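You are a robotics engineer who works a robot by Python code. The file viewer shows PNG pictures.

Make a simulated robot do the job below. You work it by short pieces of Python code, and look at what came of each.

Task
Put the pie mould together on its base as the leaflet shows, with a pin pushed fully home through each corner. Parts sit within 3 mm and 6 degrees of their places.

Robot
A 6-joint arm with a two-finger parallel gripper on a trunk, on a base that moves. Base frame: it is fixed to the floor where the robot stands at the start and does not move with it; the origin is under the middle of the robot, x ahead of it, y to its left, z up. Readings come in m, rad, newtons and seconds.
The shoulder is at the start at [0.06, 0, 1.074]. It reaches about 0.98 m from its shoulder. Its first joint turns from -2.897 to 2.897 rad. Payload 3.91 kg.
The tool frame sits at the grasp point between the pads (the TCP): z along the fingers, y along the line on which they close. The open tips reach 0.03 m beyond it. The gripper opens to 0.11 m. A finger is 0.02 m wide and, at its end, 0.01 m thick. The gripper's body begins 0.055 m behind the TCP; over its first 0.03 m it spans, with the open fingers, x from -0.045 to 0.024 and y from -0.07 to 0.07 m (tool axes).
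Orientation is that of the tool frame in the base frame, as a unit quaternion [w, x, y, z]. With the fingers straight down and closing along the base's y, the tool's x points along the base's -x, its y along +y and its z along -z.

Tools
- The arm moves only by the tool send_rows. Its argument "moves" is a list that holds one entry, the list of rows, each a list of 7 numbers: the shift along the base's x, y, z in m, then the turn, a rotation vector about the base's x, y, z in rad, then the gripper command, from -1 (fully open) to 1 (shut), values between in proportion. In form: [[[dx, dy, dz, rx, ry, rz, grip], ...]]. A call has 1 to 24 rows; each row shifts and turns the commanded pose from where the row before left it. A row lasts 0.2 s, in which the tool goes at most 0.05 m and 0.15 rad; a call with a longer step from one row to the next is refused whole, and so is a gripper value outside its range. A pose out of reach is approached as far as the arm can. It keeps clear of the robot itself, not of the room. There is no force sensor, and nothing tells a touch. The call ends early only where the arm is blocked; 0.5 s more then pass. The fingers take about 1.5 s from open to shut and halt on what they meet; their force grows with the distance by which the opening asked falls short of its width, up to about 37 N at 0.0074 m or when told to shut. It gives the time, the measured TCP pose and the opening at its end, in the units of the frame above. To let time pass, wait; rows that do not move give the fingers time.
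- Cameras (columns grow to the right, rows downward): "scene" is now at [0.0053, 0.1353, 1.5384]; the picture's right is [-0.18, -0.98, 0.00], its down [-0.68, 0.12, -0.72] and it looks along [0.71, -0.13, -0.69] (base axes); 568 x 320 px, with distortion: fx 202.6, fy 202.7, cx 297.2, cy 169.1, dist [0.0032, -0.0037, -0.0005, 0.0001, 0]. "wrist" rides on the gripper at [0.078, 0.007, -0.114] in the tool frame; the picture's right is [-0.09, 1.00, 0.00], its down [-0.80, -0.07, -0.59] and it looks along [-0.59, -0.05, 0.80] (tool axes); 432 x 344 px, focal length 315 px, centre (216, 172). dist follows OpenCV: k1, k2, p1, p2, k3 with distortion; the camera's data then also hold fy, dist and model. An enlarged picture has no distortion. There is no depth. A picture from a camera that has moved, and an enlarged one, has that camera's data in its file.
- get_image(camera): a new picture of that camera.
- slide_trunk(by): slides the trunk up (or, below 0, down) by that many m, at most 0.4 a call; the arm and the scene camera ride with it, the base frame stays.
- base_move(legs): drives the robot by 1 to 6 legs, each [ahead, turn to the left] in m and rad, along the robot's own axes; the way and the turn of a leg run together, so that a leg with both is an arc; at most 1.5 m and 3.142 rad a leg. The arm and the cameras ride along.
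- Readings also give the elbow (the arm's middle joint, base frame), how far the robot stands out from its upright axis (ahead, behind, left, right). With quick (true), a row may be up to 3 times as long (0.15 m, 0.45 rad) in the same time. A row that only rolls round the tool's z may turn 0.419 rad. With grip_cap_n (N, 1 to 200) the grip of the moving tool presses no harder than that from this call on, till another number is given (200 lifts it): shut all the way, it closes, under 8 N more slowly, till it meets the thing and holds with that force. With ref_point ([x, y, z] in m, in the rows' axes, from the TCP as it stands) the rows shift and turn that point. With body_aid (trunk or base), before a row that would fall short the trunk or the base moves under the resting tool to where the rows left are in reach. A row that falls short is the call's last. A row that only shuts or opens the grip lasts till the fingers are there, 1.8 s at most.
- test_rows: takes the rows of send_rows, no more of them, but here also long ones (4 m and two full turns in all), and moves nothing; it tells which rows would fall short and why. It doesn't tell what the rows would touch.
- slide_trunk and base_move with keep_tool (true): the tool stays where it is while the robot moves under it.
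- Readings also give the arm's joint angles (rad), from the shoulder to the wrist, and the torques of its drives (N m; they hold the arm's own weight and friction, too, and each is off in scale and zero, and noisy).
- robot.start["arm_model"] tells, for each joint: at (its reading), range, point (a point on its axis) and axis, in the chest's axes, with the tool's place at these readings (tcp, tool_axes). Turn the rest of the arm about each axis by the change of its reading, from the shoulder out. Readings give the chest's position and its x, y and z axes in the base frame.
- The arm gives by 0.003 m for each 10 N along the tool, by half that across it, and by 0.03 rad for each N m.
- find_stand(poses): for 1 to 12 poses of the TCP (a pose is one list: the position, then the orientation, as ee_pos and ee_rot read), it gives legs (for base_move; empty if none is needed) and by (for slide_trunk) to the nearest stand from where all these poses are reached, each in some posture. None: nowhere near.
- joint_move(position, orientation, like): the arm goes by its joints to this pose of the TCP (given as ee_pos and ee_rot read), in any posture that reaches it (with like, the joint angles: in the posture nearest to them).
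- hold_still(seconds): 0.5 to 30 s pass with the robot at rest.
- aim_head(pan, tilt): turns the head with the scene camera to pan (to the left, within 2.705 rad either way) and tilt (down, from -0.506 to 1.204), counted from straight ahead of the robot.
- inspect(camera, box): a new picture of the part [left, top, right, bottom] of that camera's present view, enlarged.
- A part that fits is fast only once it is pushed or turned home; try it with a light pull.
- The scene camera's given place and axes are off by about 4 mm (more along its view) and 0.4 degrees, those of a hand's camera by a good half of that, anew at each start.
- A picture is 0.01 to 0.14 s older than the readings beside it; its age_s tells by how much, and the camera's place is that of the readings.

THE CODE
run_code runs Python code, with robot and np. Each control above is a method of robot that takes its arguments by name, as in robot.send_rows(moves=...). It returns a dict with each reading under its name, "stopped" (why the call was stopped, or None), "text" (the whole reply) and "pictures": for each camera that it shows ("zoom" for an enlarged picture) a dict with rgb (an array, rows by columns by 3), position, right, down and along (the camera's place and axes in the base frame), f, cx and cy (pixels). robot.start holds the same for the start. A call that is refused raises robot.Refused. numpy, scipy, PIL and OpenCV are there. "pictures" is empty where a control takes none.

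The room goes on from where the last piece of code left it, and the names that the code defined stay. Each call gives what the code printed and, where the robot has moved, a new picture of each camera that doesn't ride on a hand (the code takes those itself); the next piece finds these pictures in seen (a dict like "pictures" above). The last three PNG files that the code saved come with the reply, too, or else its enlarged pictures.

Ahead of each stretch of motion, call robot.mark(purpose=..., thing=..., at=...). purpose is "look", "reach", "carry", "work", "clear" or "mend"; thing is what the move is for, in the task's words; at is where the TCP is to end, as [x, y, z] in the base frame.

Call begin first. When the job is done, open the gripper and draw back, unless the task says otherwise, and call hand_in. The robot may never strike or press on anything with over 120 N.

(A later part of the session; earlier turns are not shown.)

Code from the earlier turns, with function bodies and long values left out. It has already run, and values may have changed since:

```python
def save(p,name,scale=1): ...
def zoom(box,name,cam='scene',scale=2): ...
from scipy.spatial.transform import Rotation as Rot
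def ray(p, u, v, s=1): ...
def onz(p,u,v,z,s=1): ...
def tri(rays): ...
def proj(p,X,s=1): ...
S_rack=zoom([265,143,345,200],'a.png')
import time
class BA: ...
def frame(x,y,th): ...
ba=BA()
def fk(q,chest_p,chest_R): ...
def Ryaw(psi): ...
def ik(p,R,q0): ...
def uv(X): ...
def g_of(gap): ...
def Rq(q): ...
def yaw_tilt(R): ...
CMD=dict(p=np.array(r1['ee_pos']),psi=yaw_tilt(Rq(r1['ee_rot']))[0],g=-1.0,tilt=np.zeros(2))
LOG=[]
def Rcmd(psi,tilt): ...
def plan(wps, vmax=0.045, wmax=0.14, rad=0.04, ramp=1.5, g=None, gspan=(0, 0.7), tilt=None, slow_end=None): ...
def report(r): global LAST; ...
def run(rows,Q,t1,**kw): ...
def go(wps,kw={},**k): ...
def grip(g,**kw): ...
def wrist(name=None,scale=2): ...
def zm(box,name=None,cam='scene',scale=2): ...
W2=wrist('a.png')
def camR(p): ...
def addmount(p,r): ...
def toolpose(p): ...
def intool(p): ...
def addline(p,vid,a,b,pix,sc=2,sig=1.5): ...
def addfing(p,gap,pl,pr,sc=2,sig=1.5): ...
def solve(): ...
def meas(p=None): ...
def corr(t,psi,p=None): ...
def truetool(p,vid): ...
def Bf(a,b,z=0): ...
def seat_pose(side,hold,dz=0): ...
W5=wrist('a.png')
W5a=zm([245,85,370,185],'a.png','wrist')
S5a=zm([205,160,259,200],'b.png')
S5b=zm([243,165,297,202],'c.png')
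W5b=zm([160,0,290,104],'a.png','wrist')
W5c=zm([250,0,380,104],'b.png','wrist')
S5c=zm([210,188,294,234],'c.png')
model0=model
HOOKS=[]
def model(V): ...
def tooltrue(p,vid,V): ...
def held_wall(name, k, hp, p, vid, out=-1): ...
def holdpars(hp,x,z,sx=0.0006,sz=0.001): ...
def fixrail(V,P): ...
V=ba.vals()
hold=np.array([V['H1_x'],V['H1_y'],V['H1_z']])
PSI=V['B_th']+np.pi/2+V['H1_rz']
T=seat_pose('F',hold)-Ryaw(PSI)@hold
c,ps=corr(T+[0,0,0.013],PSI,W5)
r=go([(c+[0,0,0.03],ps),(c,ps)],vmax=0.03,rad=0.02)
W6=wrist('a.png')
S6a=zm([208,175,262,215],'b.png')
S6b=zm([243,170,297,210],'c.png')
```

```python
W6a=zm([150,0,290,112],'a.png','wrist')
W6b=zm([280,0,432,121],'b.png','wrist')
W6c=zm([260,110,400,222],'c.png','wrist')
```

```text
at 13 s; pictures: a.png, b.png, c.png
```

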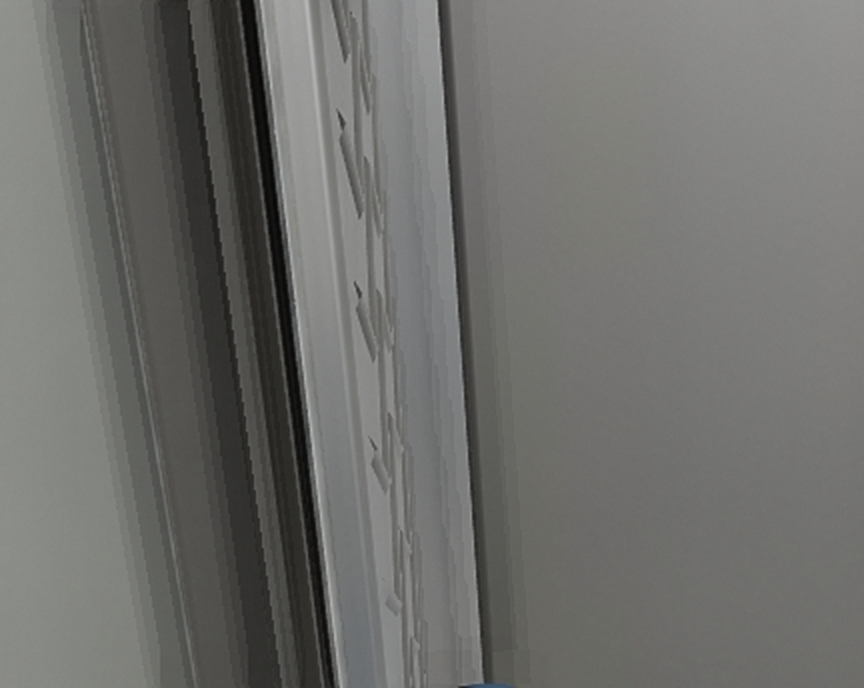

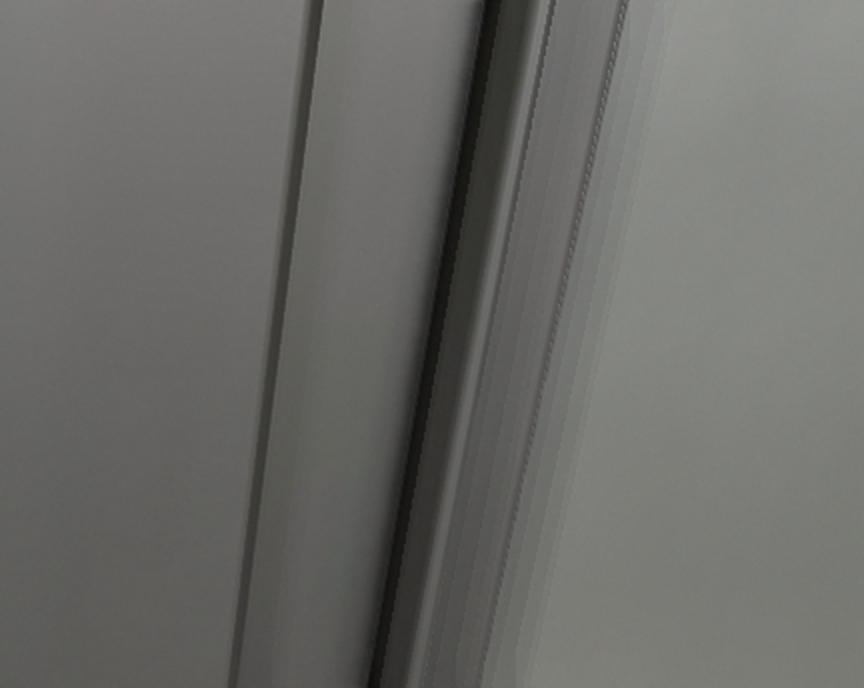

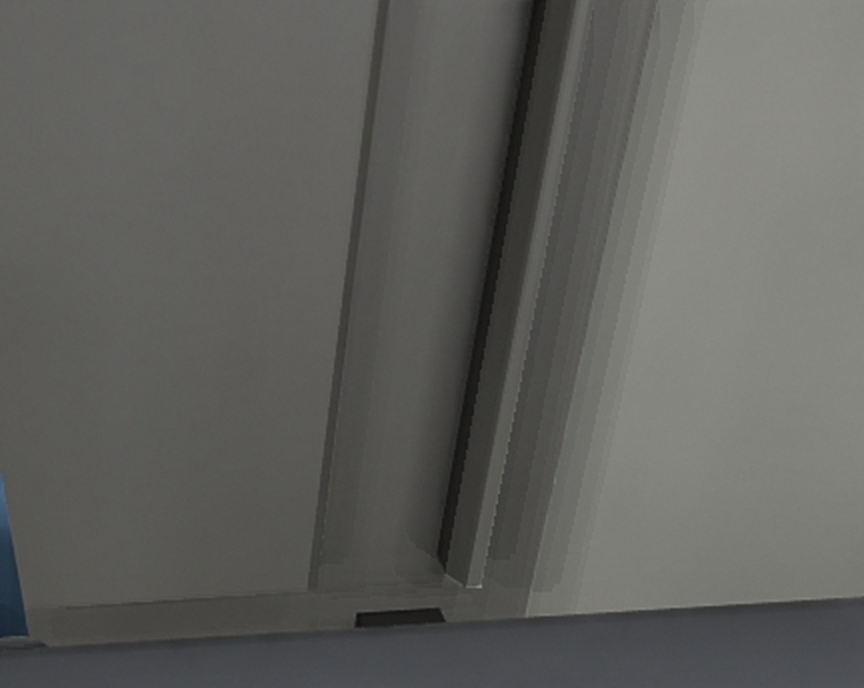

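```python
ba.view('W6','wrist',sp=0.0006); ba.view('S6','scene',sp=0.0005)
held_wall('a6','L','H1',W6,'W6')
ba.add(W6c,'W6',dict(pNL=(308,590),lrNL=(437,553),kNLfr=(356,613),kNLnr=(440,608)),sig=2)
addline(W6b,'W6','pNL','pNR',[(309,0),(227,688)],sig=2); addline(W6b,'W6','lrNL','lrNR',[(484,0),(367,688)],sig=2)
addline(W6a,'W6','a6fip','a6fim',[(439,0),(484,680)],sig=3); addline(W6a,'W6','a6tp','a6tm',[(288,0),(361,688)],sig=3)
addline(W6a,'W6','pFL','pFR',[(451,0),(491,680)],sig=5)
ba.add(S6a,'S6',dict(a6tm=(252,256),a6km=(269,347),pFL=(381,503),kFLnl=(301,497)),sig=2)
ba.add(S6b,'S6',dict(a6tp=(716,197),a6kp=(750,284),a6fip=(707,424),bFR=(822,351),kFRnl=(743,430),kFRnr=(786,425),pFR=(710,454)),sig=2)
ba.solve(False); V=ba.vals(); P=model(V); ba.show(['B_','zt','g_bt','g_H','H1','W6','S6'])
def inB(X):
    d=np.array(X)-[V['B_x'],V['B_y'],V['zt']+V['g_bt']]; c,s=np.cos(V['B_th']),np.sin(V['B_th'])
    return np.array([c*d[0]+s*d[1],-s*d[0]+c*d[1],d[2]])*1000
for k in ['a6bp','a6bm','a6kp','a6km']: print(k,inB(P[k]))
print((V['g_ri']+V['g_pb'])/2*1000, V['g_Lk'])
def lastres(n):
    for p,vid,d,sc,sig in ba.obs[-n:]:
        q=ba.cam(p,vid,V); print(vid,{k:np.round(proj(q,P[k],sc)-np.array(d[k]),1).tolist() for k in d})
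lastres(3); print([np.round(f(V,P),1).tolist() for f in ba.extra[-5:]])
```

```text
zt=0.8632±0.0011; g_H=0.0791±0.0005; B_x=0.5917±0.0004; B_y=0.3073±0.0004; B_th=0.1576±0.0013; g_bt=0.0031±0.0007; H1_x=-0.0010±0.0004; H1_y=0.0000±0.0001; H1_z=-0.0014±0.0008; H1_rx=-0.0002±0.0029; H1_ry=0.0000±0.0021; H1_rz=-0.0014±0.0019; W6_tx=0.0000±0.0004; W6_rx=-0.0002±0.0005; W6_ty=-0.0004±0.0004; W6_ry=0.0001±0.0005; W6_tz=0.0000±0.0004; W6_rz=0.0001±0.0005; S6_tx=0.0001±0.0004; S6_rx=-0.0000±0.0004; S6_ty=0.0000±0.0004; S6_ry=0.0000±0.0004; S6_tz=-0.0001±0.0004; S6_rz=-0.0001±0.0005
a6bp [  39.8395 -119.1878   13.3448]
a6bm [ 39.9085 119.8518  13.3664]
a6kp [  44.1103 -126.0218   53.2027]
a6km [ 44.1832 126.6761  53.2257]
41.83060066066849 0.1263489743457068
W6 {'pNL': [-1.3, 0.0], 'lrNL': [0.2, 0.9], 'kNLfr': [1.5, -0.8], 'kNLnr': [-1.4, -1.0]}
S6 {'a6tm': [-0.5, -3.6], 'a6km': [0.5, 1.8], 'pFL': [0.1, 0.4], 'kFLnl': [3.2, -0.6]}
S6 {'a6tp': [-0.5, -2.2], 'a6kp': [-0.1, 0.7], 'a6fip': [0.4, 4.7], 'bFR': [-2.2, -1.8], 'kFRnl': [-1.0, 1.6], 'kFRnr': [-0.6, 0.4], 'pFR': [0.9, -0.5]}
[[-0.4, 0.2], [-0.7, 0.2], [-0.8, -0.1], [0.6, 1.3], [0.9, -0.2]]
at 13 s; pictures: none, as the robot has not moved
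```

```python
def Bv(du,dv,dz):
    c,s=np.cos(V['B_th']),np.sin(V['B_th']); return np.array([c*du-s*dv,s*du+c*dv,dz])/1000
p=CMD['p'].copy(); a=CMD['psi']
r=go([(p+Bv(2.0,-0.3,-4),a),(p+Bv(2.0,-0.3,-13.6),a)],vmax=0.005,rad=0.002,ramp=1)
W7=wrist(); addmount(W7,r); r7=r; print(toolpose(W7)[0],yaw_tilt(toolpose(W7)[1]))
W7a=zm([150,0,290,112],'a.png','wrist')
S7a=zm([208,175,262,215],'b.png')
S7b=zm([243,170,297,210],'c.png')
```

```text
5 rows
t 14.8 stopped None pos [0.6345 0.3127 0.9434] err mm [ 1.6  0.5 -1.7] yaw 1.7293 err 0.0040 tilt [-0.0004  0.0056] gap 0.0027 tq [0.66, -23.01, 0.22, -8.5, -0.22, -0.26, 0.11] chest z 1.073
[0.6349 0.3129 0.9451] (np.float64(1.7265598520315786), array([0.0008, 0.0043]))
at 15 s; pictures: scene, a.png, b.png, c.png
```

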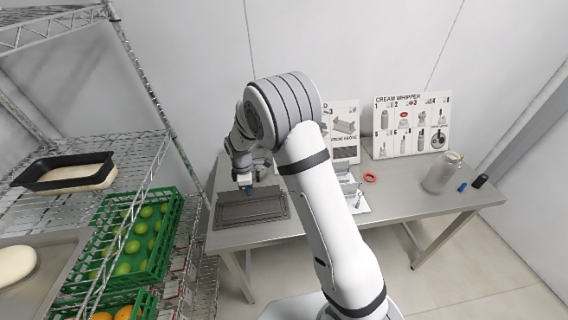

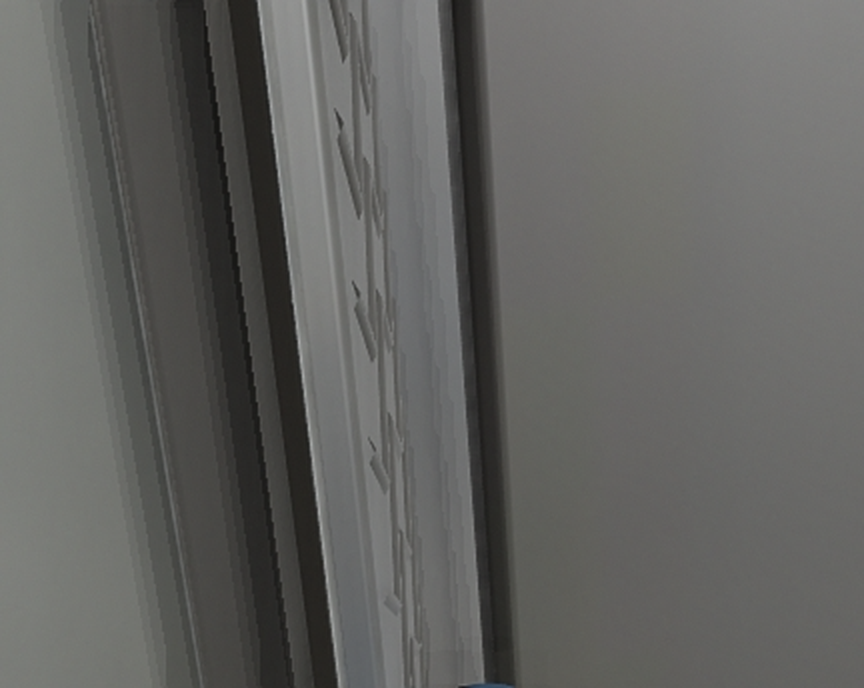

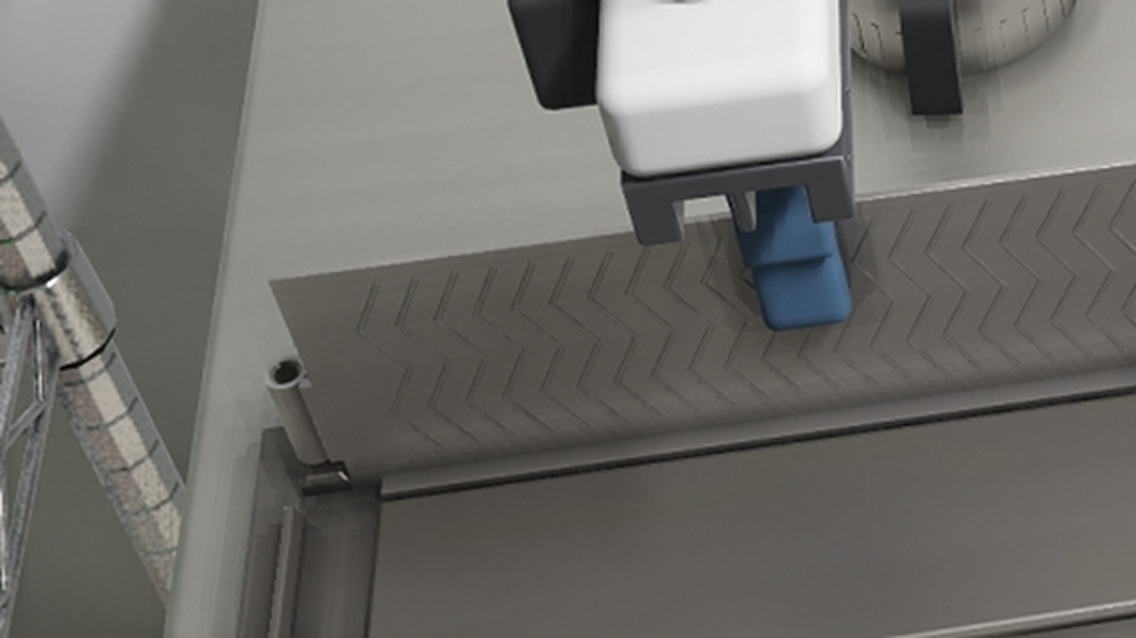

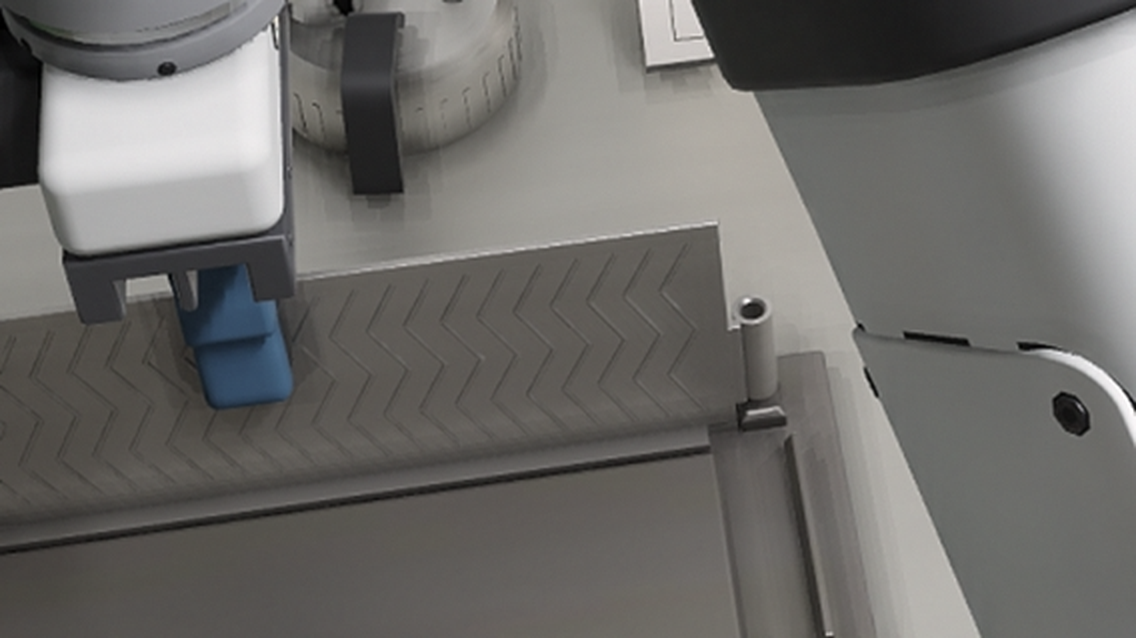

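```python
W7b=zm([280,0,432,121],'a.png','wrist')
W7c=zm([260,110,400,222],'b.png','wrist')
S7c=zm([272,184,296,204],'c.png')
q=ba.cam(S7a,None,V,'scene')
print(np.array(S7a['position'])-S6a['position'])
```

```text
[-0.0001  0.0001 -0.0001]
at 15 s; pictures: a.png, b.png, c.png
```

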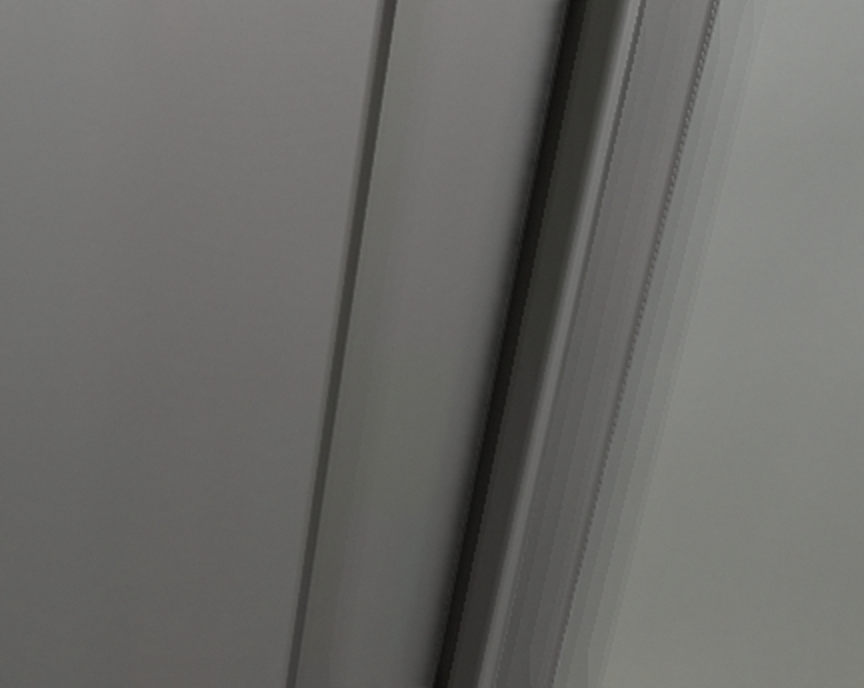

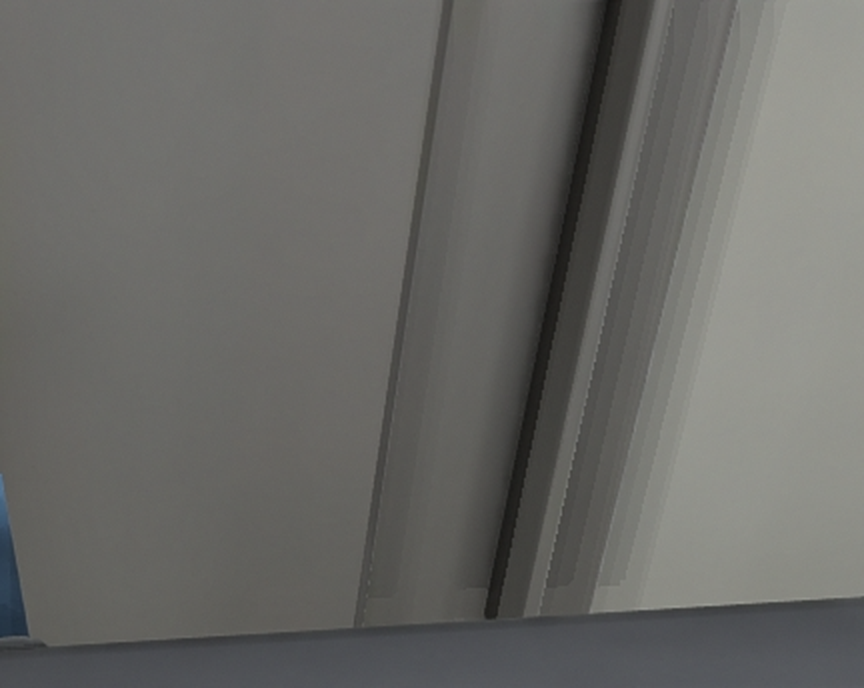

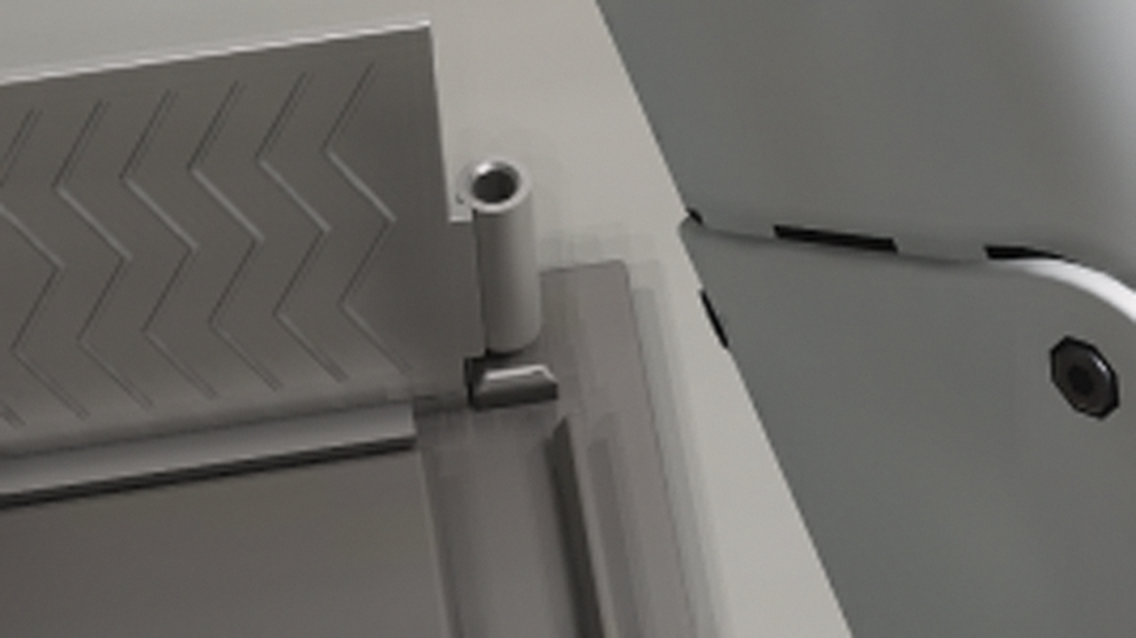

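```python
ba.view('W7','wrist',sp=0.0007); ba.view('S7','scene',sp=0.0005)
held_wall('a7','L','H1',W7,'W7')
addline(W7b,'W7','pNL','pNR',[(382,0),(286,688)],sig=2); addline(W7b,'W7','lrNL','lrNR',[(568,0),(432,688)],sig=2);addline(W7c,'W7','lrNL','lrNR',[(484,615)],sig=2)
addline(W7a,'W7','pFL','pFR',[(485,0),(523,680)],sig=4)
ba.add(S7a,'S7',dict(a7tm=(270,282),a7km=(285,374),pFL=(382,503),kFLnl=(301,497)),sig=2)
ba.add(S7b,'S7',dict(a7tp=(718,222),a7kp=(751,308),bFR=(822,351),kFRnl=(743,430),kFRnr=(786,425),pFR=(710,454)),sig=2)
ba.solve(False); V=ba.vals(); P=model(V); ba.show(['B_','zt','g_bt','g_H','g_L','H1','W7','S7'])
for k in ['a7bp','a7bm','a7kp','a7km']: print(k,inB(P[k]))
lastres(2); print([np.round(f(V,P),1).tolist() for f in ba.extra[-4:]])
```

```text
zt=0.8635±0.0011; g_H=0.0791±0.0005; g_Lk=0.1263±0.0002; g_Lkz=0.0399±0.0005; B_x=0.5918±0.0003; B_y=0.3073±0.0004; B_th=0.1574±0.0013; g_bt=0.0030±0.0007; H1_x=-0.0011±0.0004; H1_y=0.0000±0.0001; H1_z=-0.0013±0.0008; H1_rx=0.0001±0.0029; H1_ry=0.0005±0.0021; H1_rz=-0.0021±0.0019; W7_tx=-0.0004±0.0004; W7_rx=-0.0001±0.0005; W7_ty=0.0002±0.0004; W7_ry=-0.0000±0.0005; W7_tz=-0.0003±0.0004; W7_rz=0.0001±0.0005; S7_tx=0.0001±0.0004; S7_rx=0.0001±0.0004; S7_ty=-0.0000±0.0004; S7_ry=-0.0000±0.0004; S7_tz=-0.0000±0.0004; S7_rz=-0.0002±0.0005
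a7bp [  42.762  -119.2579    0.3519]
a7bm [ 42.6301 119.7654   0.5664]
a7kp [  47.1541 -126.1223   40.1802]
a7km [ 47.0147 126.5632  40.407 ]
S7 {'a7tm': [-1.2, -3.3], 'a7km': [0.7, -1.0], 'pFL': [-0.7, 0.9], 'kFLnl': [3.1, -0.1]}
S7 {'a7tp': [-0.0, -0.2], 'a7kp': [0.8, 1.6], 'bFR': [-2.1, -1.3], 'kFRnl': [-0.8, 2.0], 'kFRnr': [-0.3, 0.8], 'pFR': [1.0, 0.0]}
[[-0.7, 0.5], [-0.1, -0.2], [-0.0], [0.8, 0.6]]
at 15 s; pictures: none, as the robot has not moved
```

```python
zl=dict(S_rack); zl.update(f=2160.0,cx=147.4,cy=544.0)
a_=ba.cam(zl,'S0'); b_=ba.cam(W2,'W2')
for s_,w_ in [((421,549),(735,238)),((386,329),(840,281))]:
    X,e=tri([ray(a_,*s_,2),ray(b_,*w_,2)]); print(uv(X),e)
ztop=V['zt']+V['g_rack']+V['g_H']
T2=np.array([V['L2_x'],V['L2_y'],ztop-0.002]); PSI=V['L2_th']+np.pi/2; print(T2,uv(T2))
p=CMD['p'].copy(); a=CMD['psi']
robot.mark(purpose='clear',thing='first long wall',at=(p+[0,0,0.08]).tolist())
grip(g_of(0.035))
robot.mark(purpose='reach',thing='second long wall',at=T2.tolist())
off=np.array([0.002,0.0005,-0.0015])
r=go([(p+[0,0,0.11],a),(T2-off+[0,0,0.10],PSI)],rad=0.06)
W8=wrist('a.png'); addmount(W8,r); r8=r
S8=zm([208,175,294,230],'b.png')
```

```text
[ 0.8313 -0.183   0.8986] [0.0005810859012260578, 0.0005810859012260506]
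[ 0.8553 -0.1811  0.9472] [0.0004676413250174773, 0.0004676413250173493]
[0.7643 0.0102 0.9468] [ 0.7564 -0.1094  0.9468]
t 15.5 stopped None pos [0.6345 0.3128 0.9432] err mm [ 1.6  0.6 -1.9] yaw 1.7293 err 0.0040 tilt [-0.0011 -0.0043] gap 0.0347 tq [0.27, -22.34, 0.01, -6.71, -0.02, -0.02, 0.06] chest z 1.0731
11 rows
t 18.3 stopped None pos [0.7648 0.011  1.0471] err mm [ 2.5  1.3 -1.2] yaw 1.7293 err 0.0018 tilt [ 0.0002 -0.0028] gap 0.0347 tq [-0.24, -22.34, -0.02, -7.94, -0.07, 0.01, 0.06] chest z 1.0731
at 18 s; pictures: scene, a.png, b.png
```

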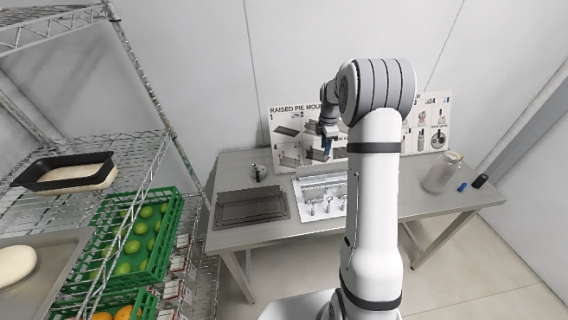

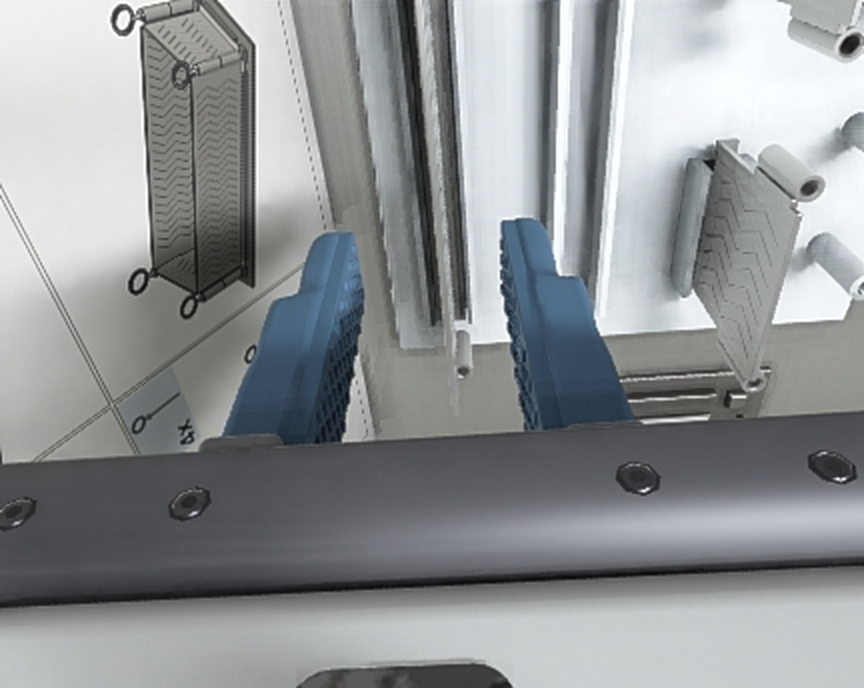

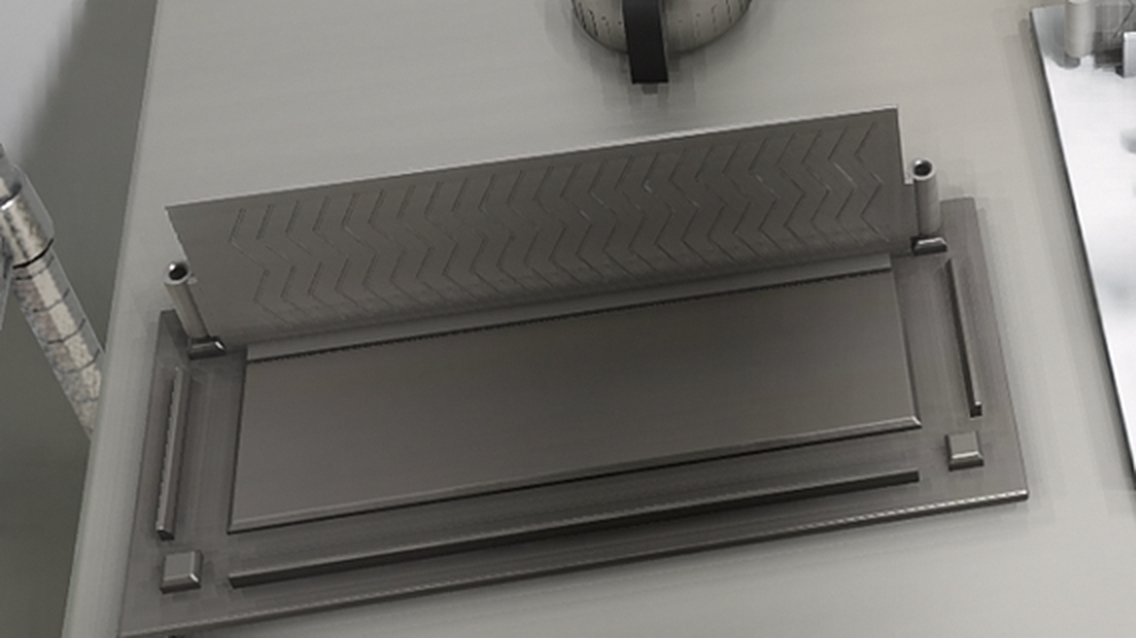

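```python
print(toolpose(W8)[0],yaw_tilt(toolpose(W8)[1]),r8['ee_rot'],r8['joint angles'])
for c,r_ in LOG: print(r_['ee_rot'],r_['joint angles'],np.round(r_['joint angles'][1]+r_['joint angles'][3]+r_['joint angles'][5]-np.pi,4))
W8a=zm([165,105,295,215],'a.png','wrist')
W8b=zm([165,0,315,120],'b.png','wrist')
W8c=zm([300,0,432,215],'c.png','wrist')
```

```text
[0.765  0.0103 1.049 ] (np.float64(1.728385359290714), array([ 0.0006, -0.0042])) [-0.001, 0.761, -0.649, 0.001] [0.164, 0.531, 0.0, 1.55, 0.0, 1.058, -1.737]
[0.0, 0.65, 0.76, -0.001] [0.185, 0.372, 0.0, 1.77, -0.002, 0.998, 1.384] -0.0016
[0.0, 0.649, 0.761, -0.001] [0.182, 0.531, 0.0, 1.873, -0.003, 0.742, 1.389] 0.0044
[0.0, 0.649, 0.761, -0.001] [0.182, 0.532, 0.0, 1.873, -0.002, 0.74, 1.389] 0.0034
[0.0, -0.657, 0.754, 0.0] [-0.429, 0.442, 0.0, 1.709, 0.0, 0.99, -0.846] -0.0006
[0.001, 0.76, -0.65, 0.0] [-0.435, 0.555, 0.0, 1.791, 0.002, 0.794, -1.138] -0.0016
[0.002, 0.761, -0.649, -0.002] [-0.433, 0.583, 0.0, 1.785, 0.003, 0.777, -1.143] 0.0034
[-0.001, 0.761, -0.649, 0.002] [-0.435, 0.579, 0.0, 1.791, -0.003, 0.768, -1.136] -0.0036
[-0.001, 0.761, -0.649, 0.001] [0.164, 0.531, 0.0, 1.55, 0.0, 1.058, -1.737] -0.0026
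at 18 s; pictures: a.png, b.png, c.png
```

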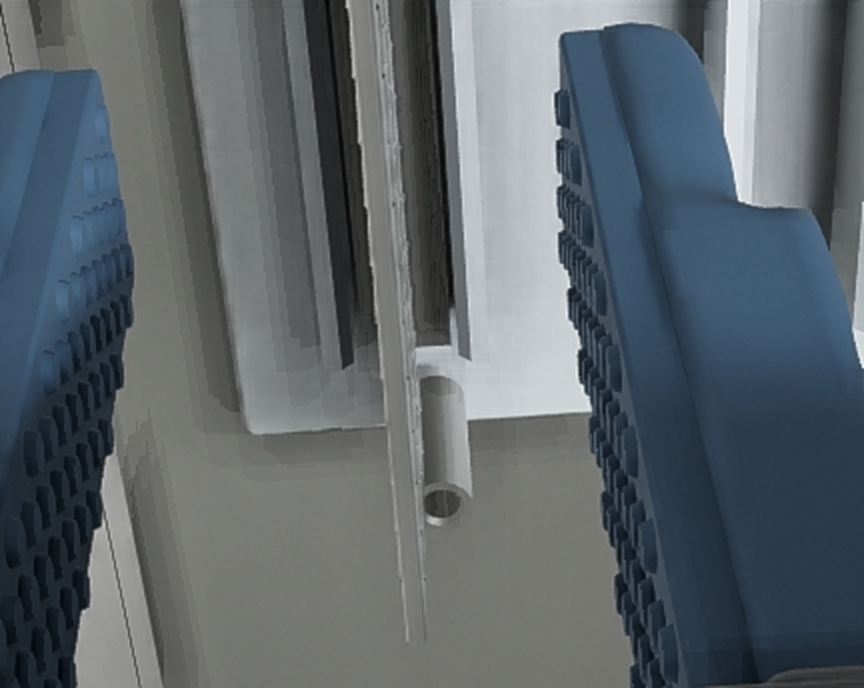

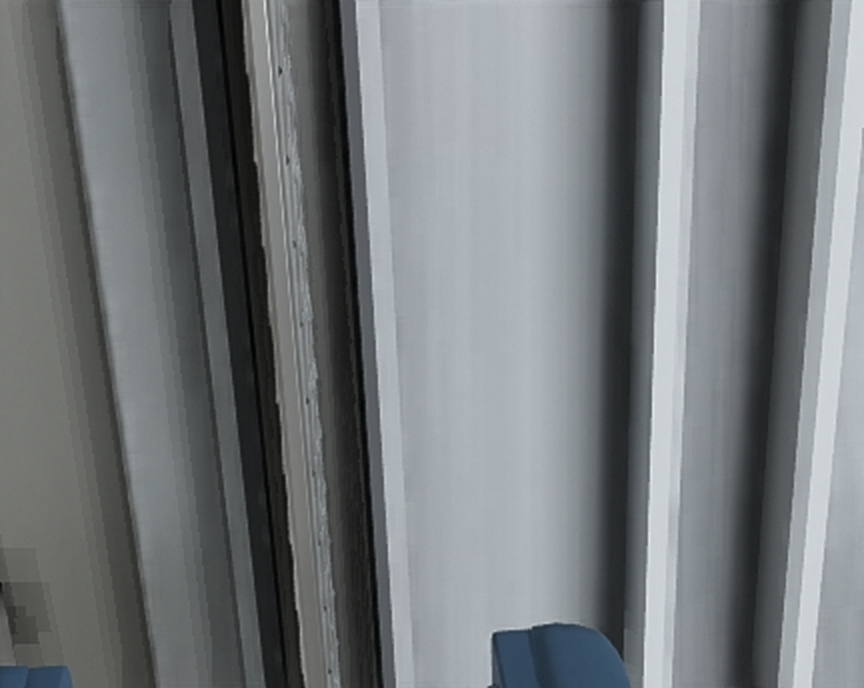

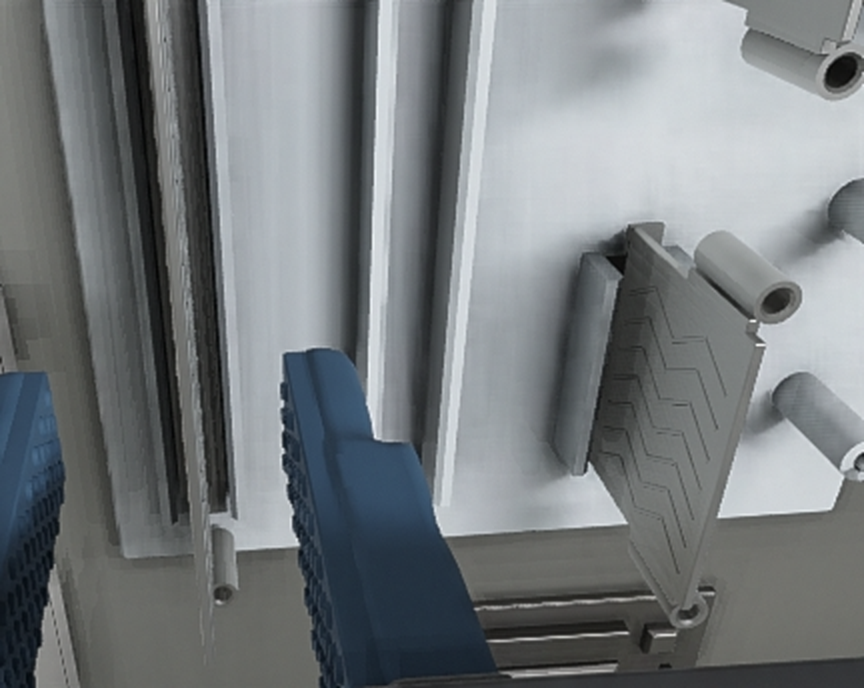

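```python
ba.view('W8','wrist',sp=0.0006)
ba.add(W8a,'W8',dict(L2tl=(415,641),L2kl=(444,504),rFL=(250,433)),sig=2)
addline(W8b,'W8','L2tl','L2tr',[(256,0),(314,688)],sig=2)
ba.add(W8c,'W8',dict(E2kl=(843,71),E1kr=(777,302),E1tr=(760,345),E1kl=(688,612),rNL=(832,511),bNR=(715,590)))
addfing(W8a,0.0347,(97,70),(560,34),sig=2)
t0=time.time();ba.solve(False); V=ba.vals(); P=model(V); print(time.time()-t0); ba.show(['wrist','scene','B_','zt','g_bt','g_rack','g_H','g_L','L2','E1','E2','W8'])
lastres(2); print([np.round(f(V,P),1).tolist() for f in ba.extra[-2:]])
print(tooltrue(W8,'W8',V)[0],r8['ee_pos'])
```

```text
7.022116184234619
scene_tx=0.0012±0.0011; scene_rx=0.0031±0.0014; scene_ty=-0.0017±0.0013; scene_ry=0.0008±0.0013; scene_tz=0.0034±0.0011; scene_rz=0.0007±0.0008; wrist_tx=-0.0000±0.0002; wrist_rx=-0.0018±0.0013; wrist_ty=-0.0014±0.0006; wrist_ry=0.0021±0.0010; wrist_tz=0.0006±0.0008; wrist_rz=-0.0020±0.0011; zt=0.8632±0.0011; g_rack=0.0062±0.0005; g_H=0.0796±0.0003; g_Lk=0.1264±0.0002; g_Lkz=0.0404±0.0003; B_x=0.5919±0.0003; B_y=0.3073±0.0004; B_th=0.1580±0.0011; g_bt=0.0030±0.0006; L2_x=0.7643±0.0004; L2_y=0.0102±0.0003; L2_th=0.1582±0.0016; L2_lean=0.0009±0.0029; E1_x=0.6247±0.0004; E1_y=0.0591±0.0003; E1_th=0.1545±0.0026; E1_lean=-0.0001±0.0030; E2_x=0.6466±0.0004; E2_y=-0.0796±0.0003; E2_th=0.1542±0.0029; E2_lean=0.0002±0.0030; W8_tx=-0.0002±0.0004; W8_rx=0.0001±0.0005; W8_ty=0.0003±0.0004; W8_ry=0.0000±0.0005; W8_tz=-0.0008±0.0004; W8_rz=-0.0001±0.0005
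W8 {'L2tl': [1.5, -1.0], 'L2kl': [-4.6, 0.7], 'rFL': [0.8, -0.1]}
W8 {'E2kl': [-1.1, 0.6], 'E1kr': [-0.2, 0.3], 'E1tr': [-0.1, -3.6], 'E1kl': [-1.1, 1.4], 'rNL': [0.9, -0.3], 'bNR': [-0.0, 1.5]}
[[-0.2, -1.3], [0.0, 0.1, 0.5, -0.1]]
[0.7648 0.0105 1.0483] [0.7648, 0.011, 1.0471]
at 18 s; pictures: none, as the robot has not moved
```

```python
ztop=V['zt']+V['g_rack']+V['g_H']
T2=np.array([V['L2_x'],V['L2_y'],ztop-0.0015]); PSI=V['L2_th']+np.pi/2
c,ps=corr(T2+[0.0007,0,0],PSI,W8)
r=go([(c,ps)],g=g_of(0.02),vmax=0.035)
W9=wrist('a.png'); addmount(W9,r); r9=r; print(T2,toolpose(W9)[0],yaw_tilt(toolpose(W9)[1]))
W9a=zm([150,0,290,112],'b.png','wrist')
W9b=zm([150,100,290,225],'c.png','wrist')
```

```text
5 rows
t 20.3 stopped None pos [0.7639 0.0073 0.9449] err mm [ 1.5 -1.9 -2.8] yaw 1.7265 err -0.0011 tilt [0. 0.] gap 0.0197 tq [0.23, -23.53, 0.22, -7.5, 0.07, 0.13, 0.01] chest z 1.0731
[0.7643 0.0102 0.9475] [0.7647 0.0074 0.9475] (np.float64(1.726361965597557), array([0.0003, 0.0008]))
at 20 s; pictures: scene, a.png, b.png, c.png
```

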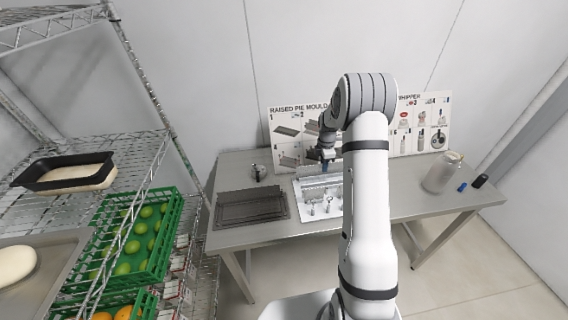

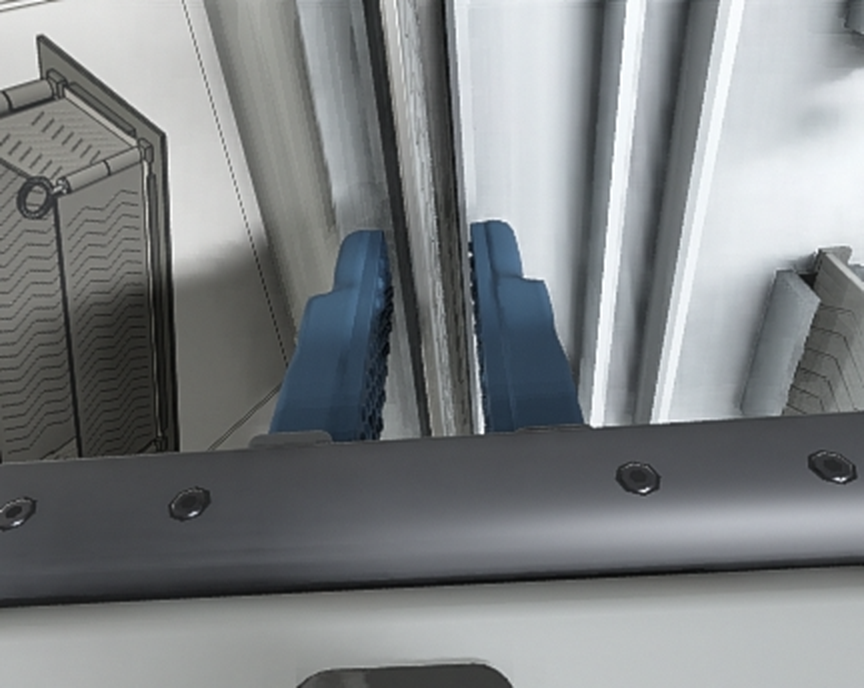

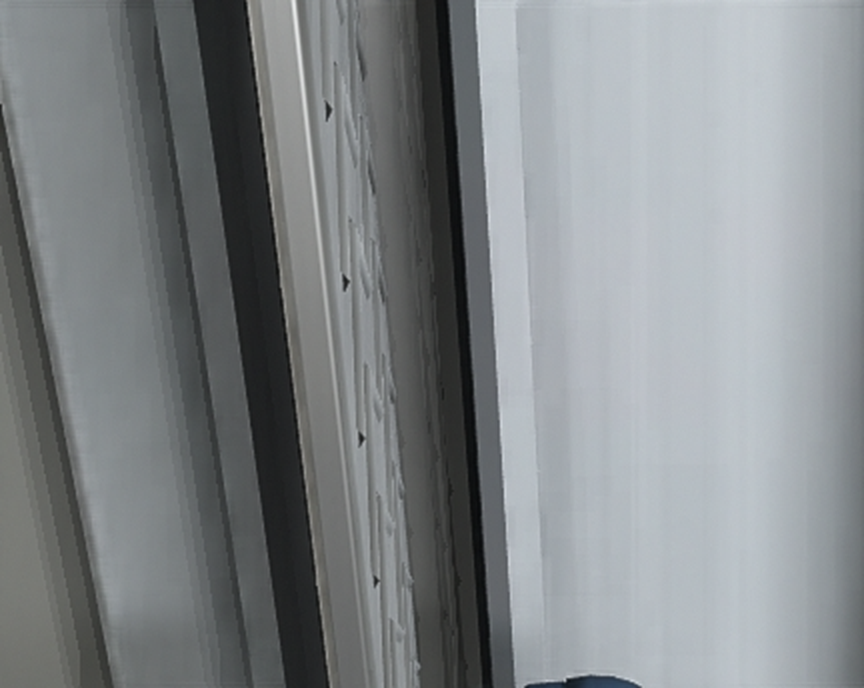

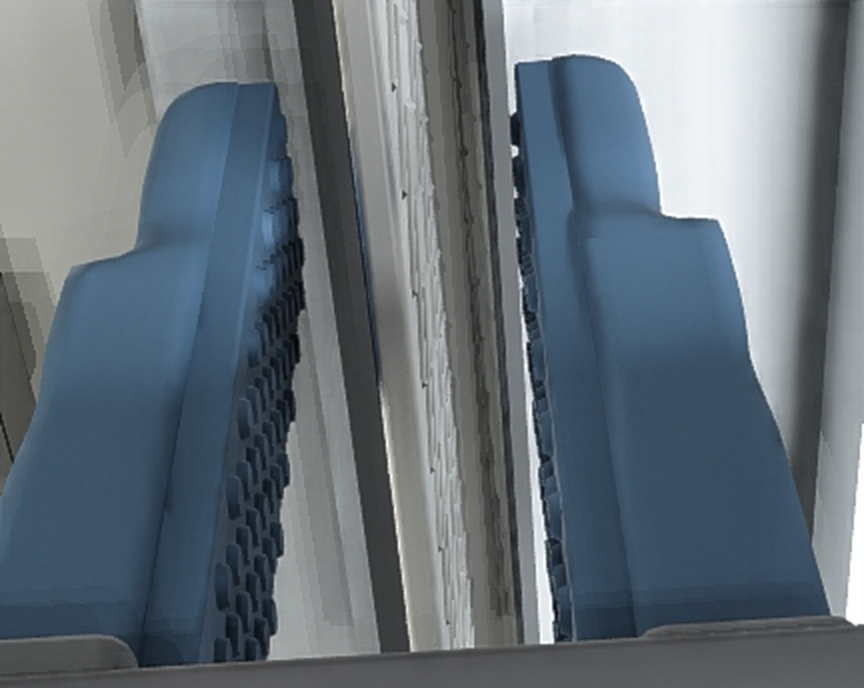

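```python
r=grip(1.0); r10=r
W10=wrist(); addmount(W10,r); print(toolpose(W10)[0],yaw_tilt(toolpose(W10)[1]))
W10a=zm([330,90,432,215],'a.png','wrist')
W10b=zm([150,0,290,112],'b.png','wrist')
S10=zm([290,150,350,195],'c.png')
```

```text
t 20.9 stopped None pos [0.7642 0.0073 0.9447] err mm [ 1.8 -1.9 -3. ] yaw 1.7265 err -0.0011 tilt [0. 0.] gap 0.0025 tq [0.27, -23.62, 0.13, -7.15, 0.06, 0.03, 0.01] chest z 1.0731
[0.7649 0.0074 0.9473] (np.float64(1.7265288031530108), array([0.0003, 0.0008]))
at 21 s; pictures: scene, a.png, b.png, c.png
```

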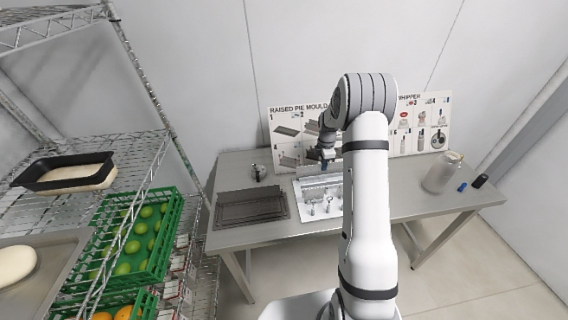

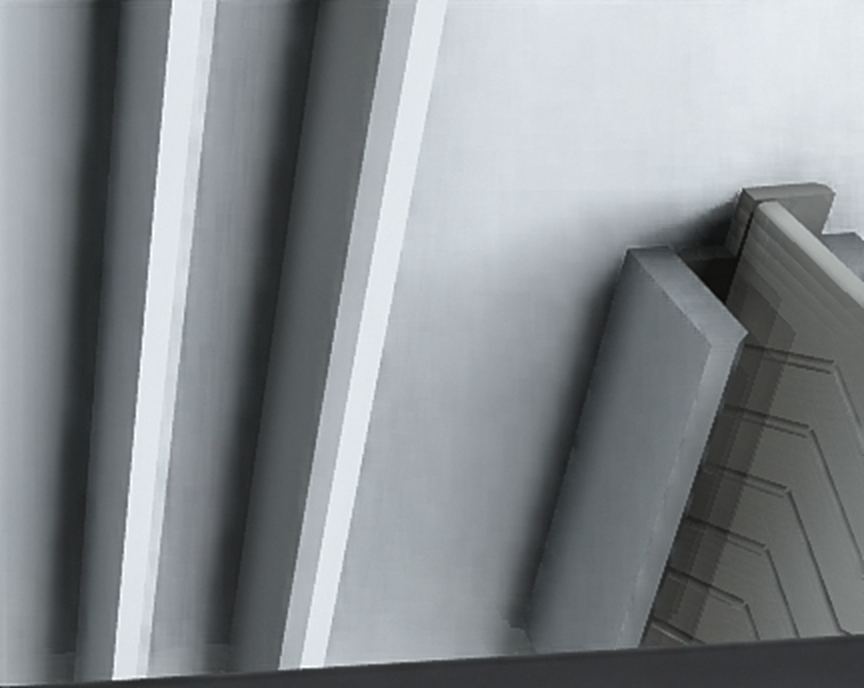

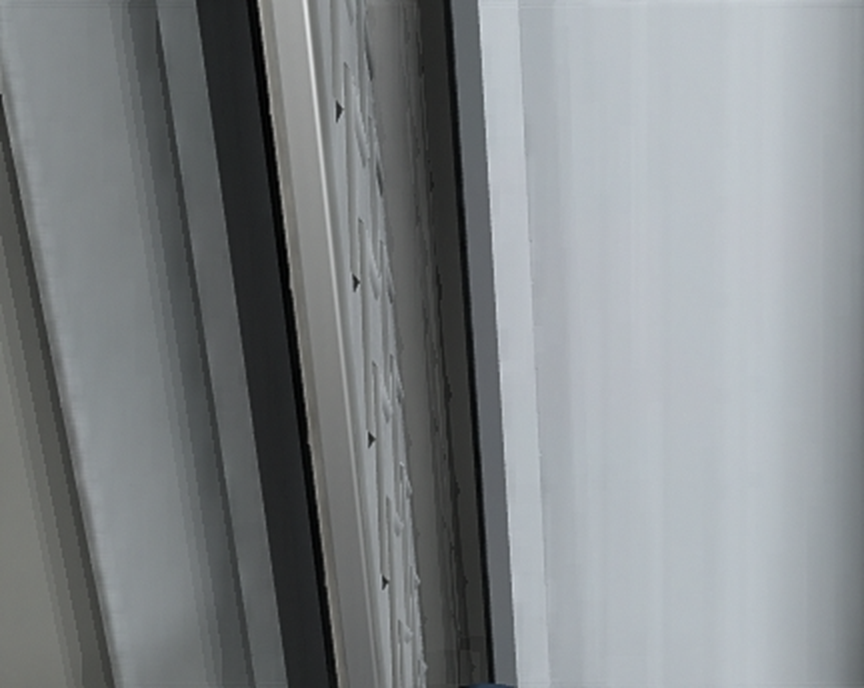

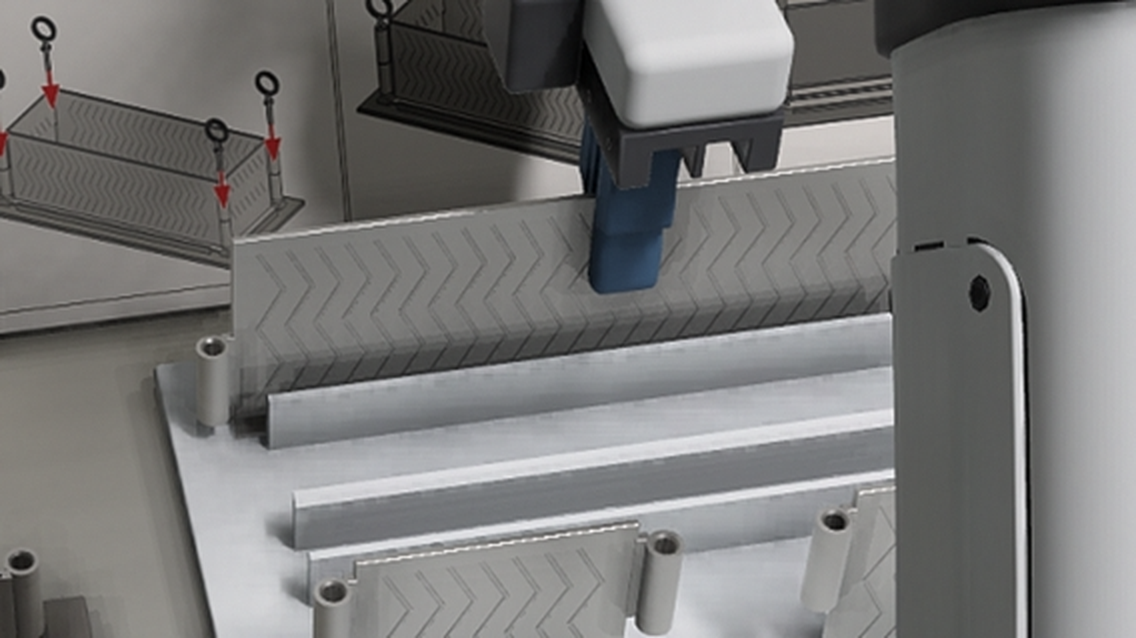

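```python
t,ps=meas(W10); hold=Ryaw(ps).T@(np.array([V['L2_x'],V['L2_y'],ztop])-t); hold[1]=0; print(hold)
PSI=V['B_th']+np.pi/2
T=seat_pose('N',hold)-Ryaw(PSI)@hold; print(T)
off=np.array([0.0013,0.0003,-0.0015])
p=CMD['p'].copy(); a=CMD['psi']; c=T-off
robot.mark(purpose='carry',thing='second long wall',at=T.tolist())
rows,Q,t1=plan([(p+[0,0,0.13],a),(np.r_[c[:2],p[2]+0.125],PSI),(c+[0,0,0.015],PSI)],rad=[0.04,0.06],vmax=0.042,slow_end=(0.005,0.012))
print(len(rows),np.round(Q[:6],3),np.round(Q[-7:],3))
r=run(rows,Q,t1); r11=r
W11=wrist('a.png'); addmount(W11,r); print(toolpose(W11)[0],yaw_tilt(toolpose(W11)[1]))
S11a=zm([203,186,257,232],'b.png')
S11b=zm([243,182,297,226],'c.png')
```

```text
[-0.0028  0.     -0.003 ]
[0.5511 0.298  0.9428]
17 [[0.762 0.009 0.948 1.728]
 [0.762 0.009 0.959 1.728]
 [0.762 0.009 0.993 1.728]
 [0.762 0.009 1.033 1.728]
 [0.755 0.019 1.069 1.728]
 [0.733 0.05  1.077 1.728]] [[0.591 0.242 1.074 1.729]
 [0.568 0.273 1.068 1.729]
 [0.552 0.294 1.04  1.729]
 [0.55  0.298 1.001 1.729]
 [0.55  0.298 0.975 1.729]
 [0.55  0.298 0.963 1.729]
 [0.55  0.298 0.959 1.729]]
t 24.6 stopped None pos [0.5521 0.2989 0.958 ] err mm [ 2.3  1.2 -1.3] yaw 1.7265 err -0.0023 tilt [0. 0.] gap 0.0025 tq [0.0, -19.6, 0.12, -7.01, 0.06, 0.03, 0.03] chest z 1.0731
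[0.5539 0.299  0.9592] (np.float64(1.7280236349035254), array([-0.0002,  0.001 ]))
at 25 s; pictures: scene, a.png, b.png, c.png
```

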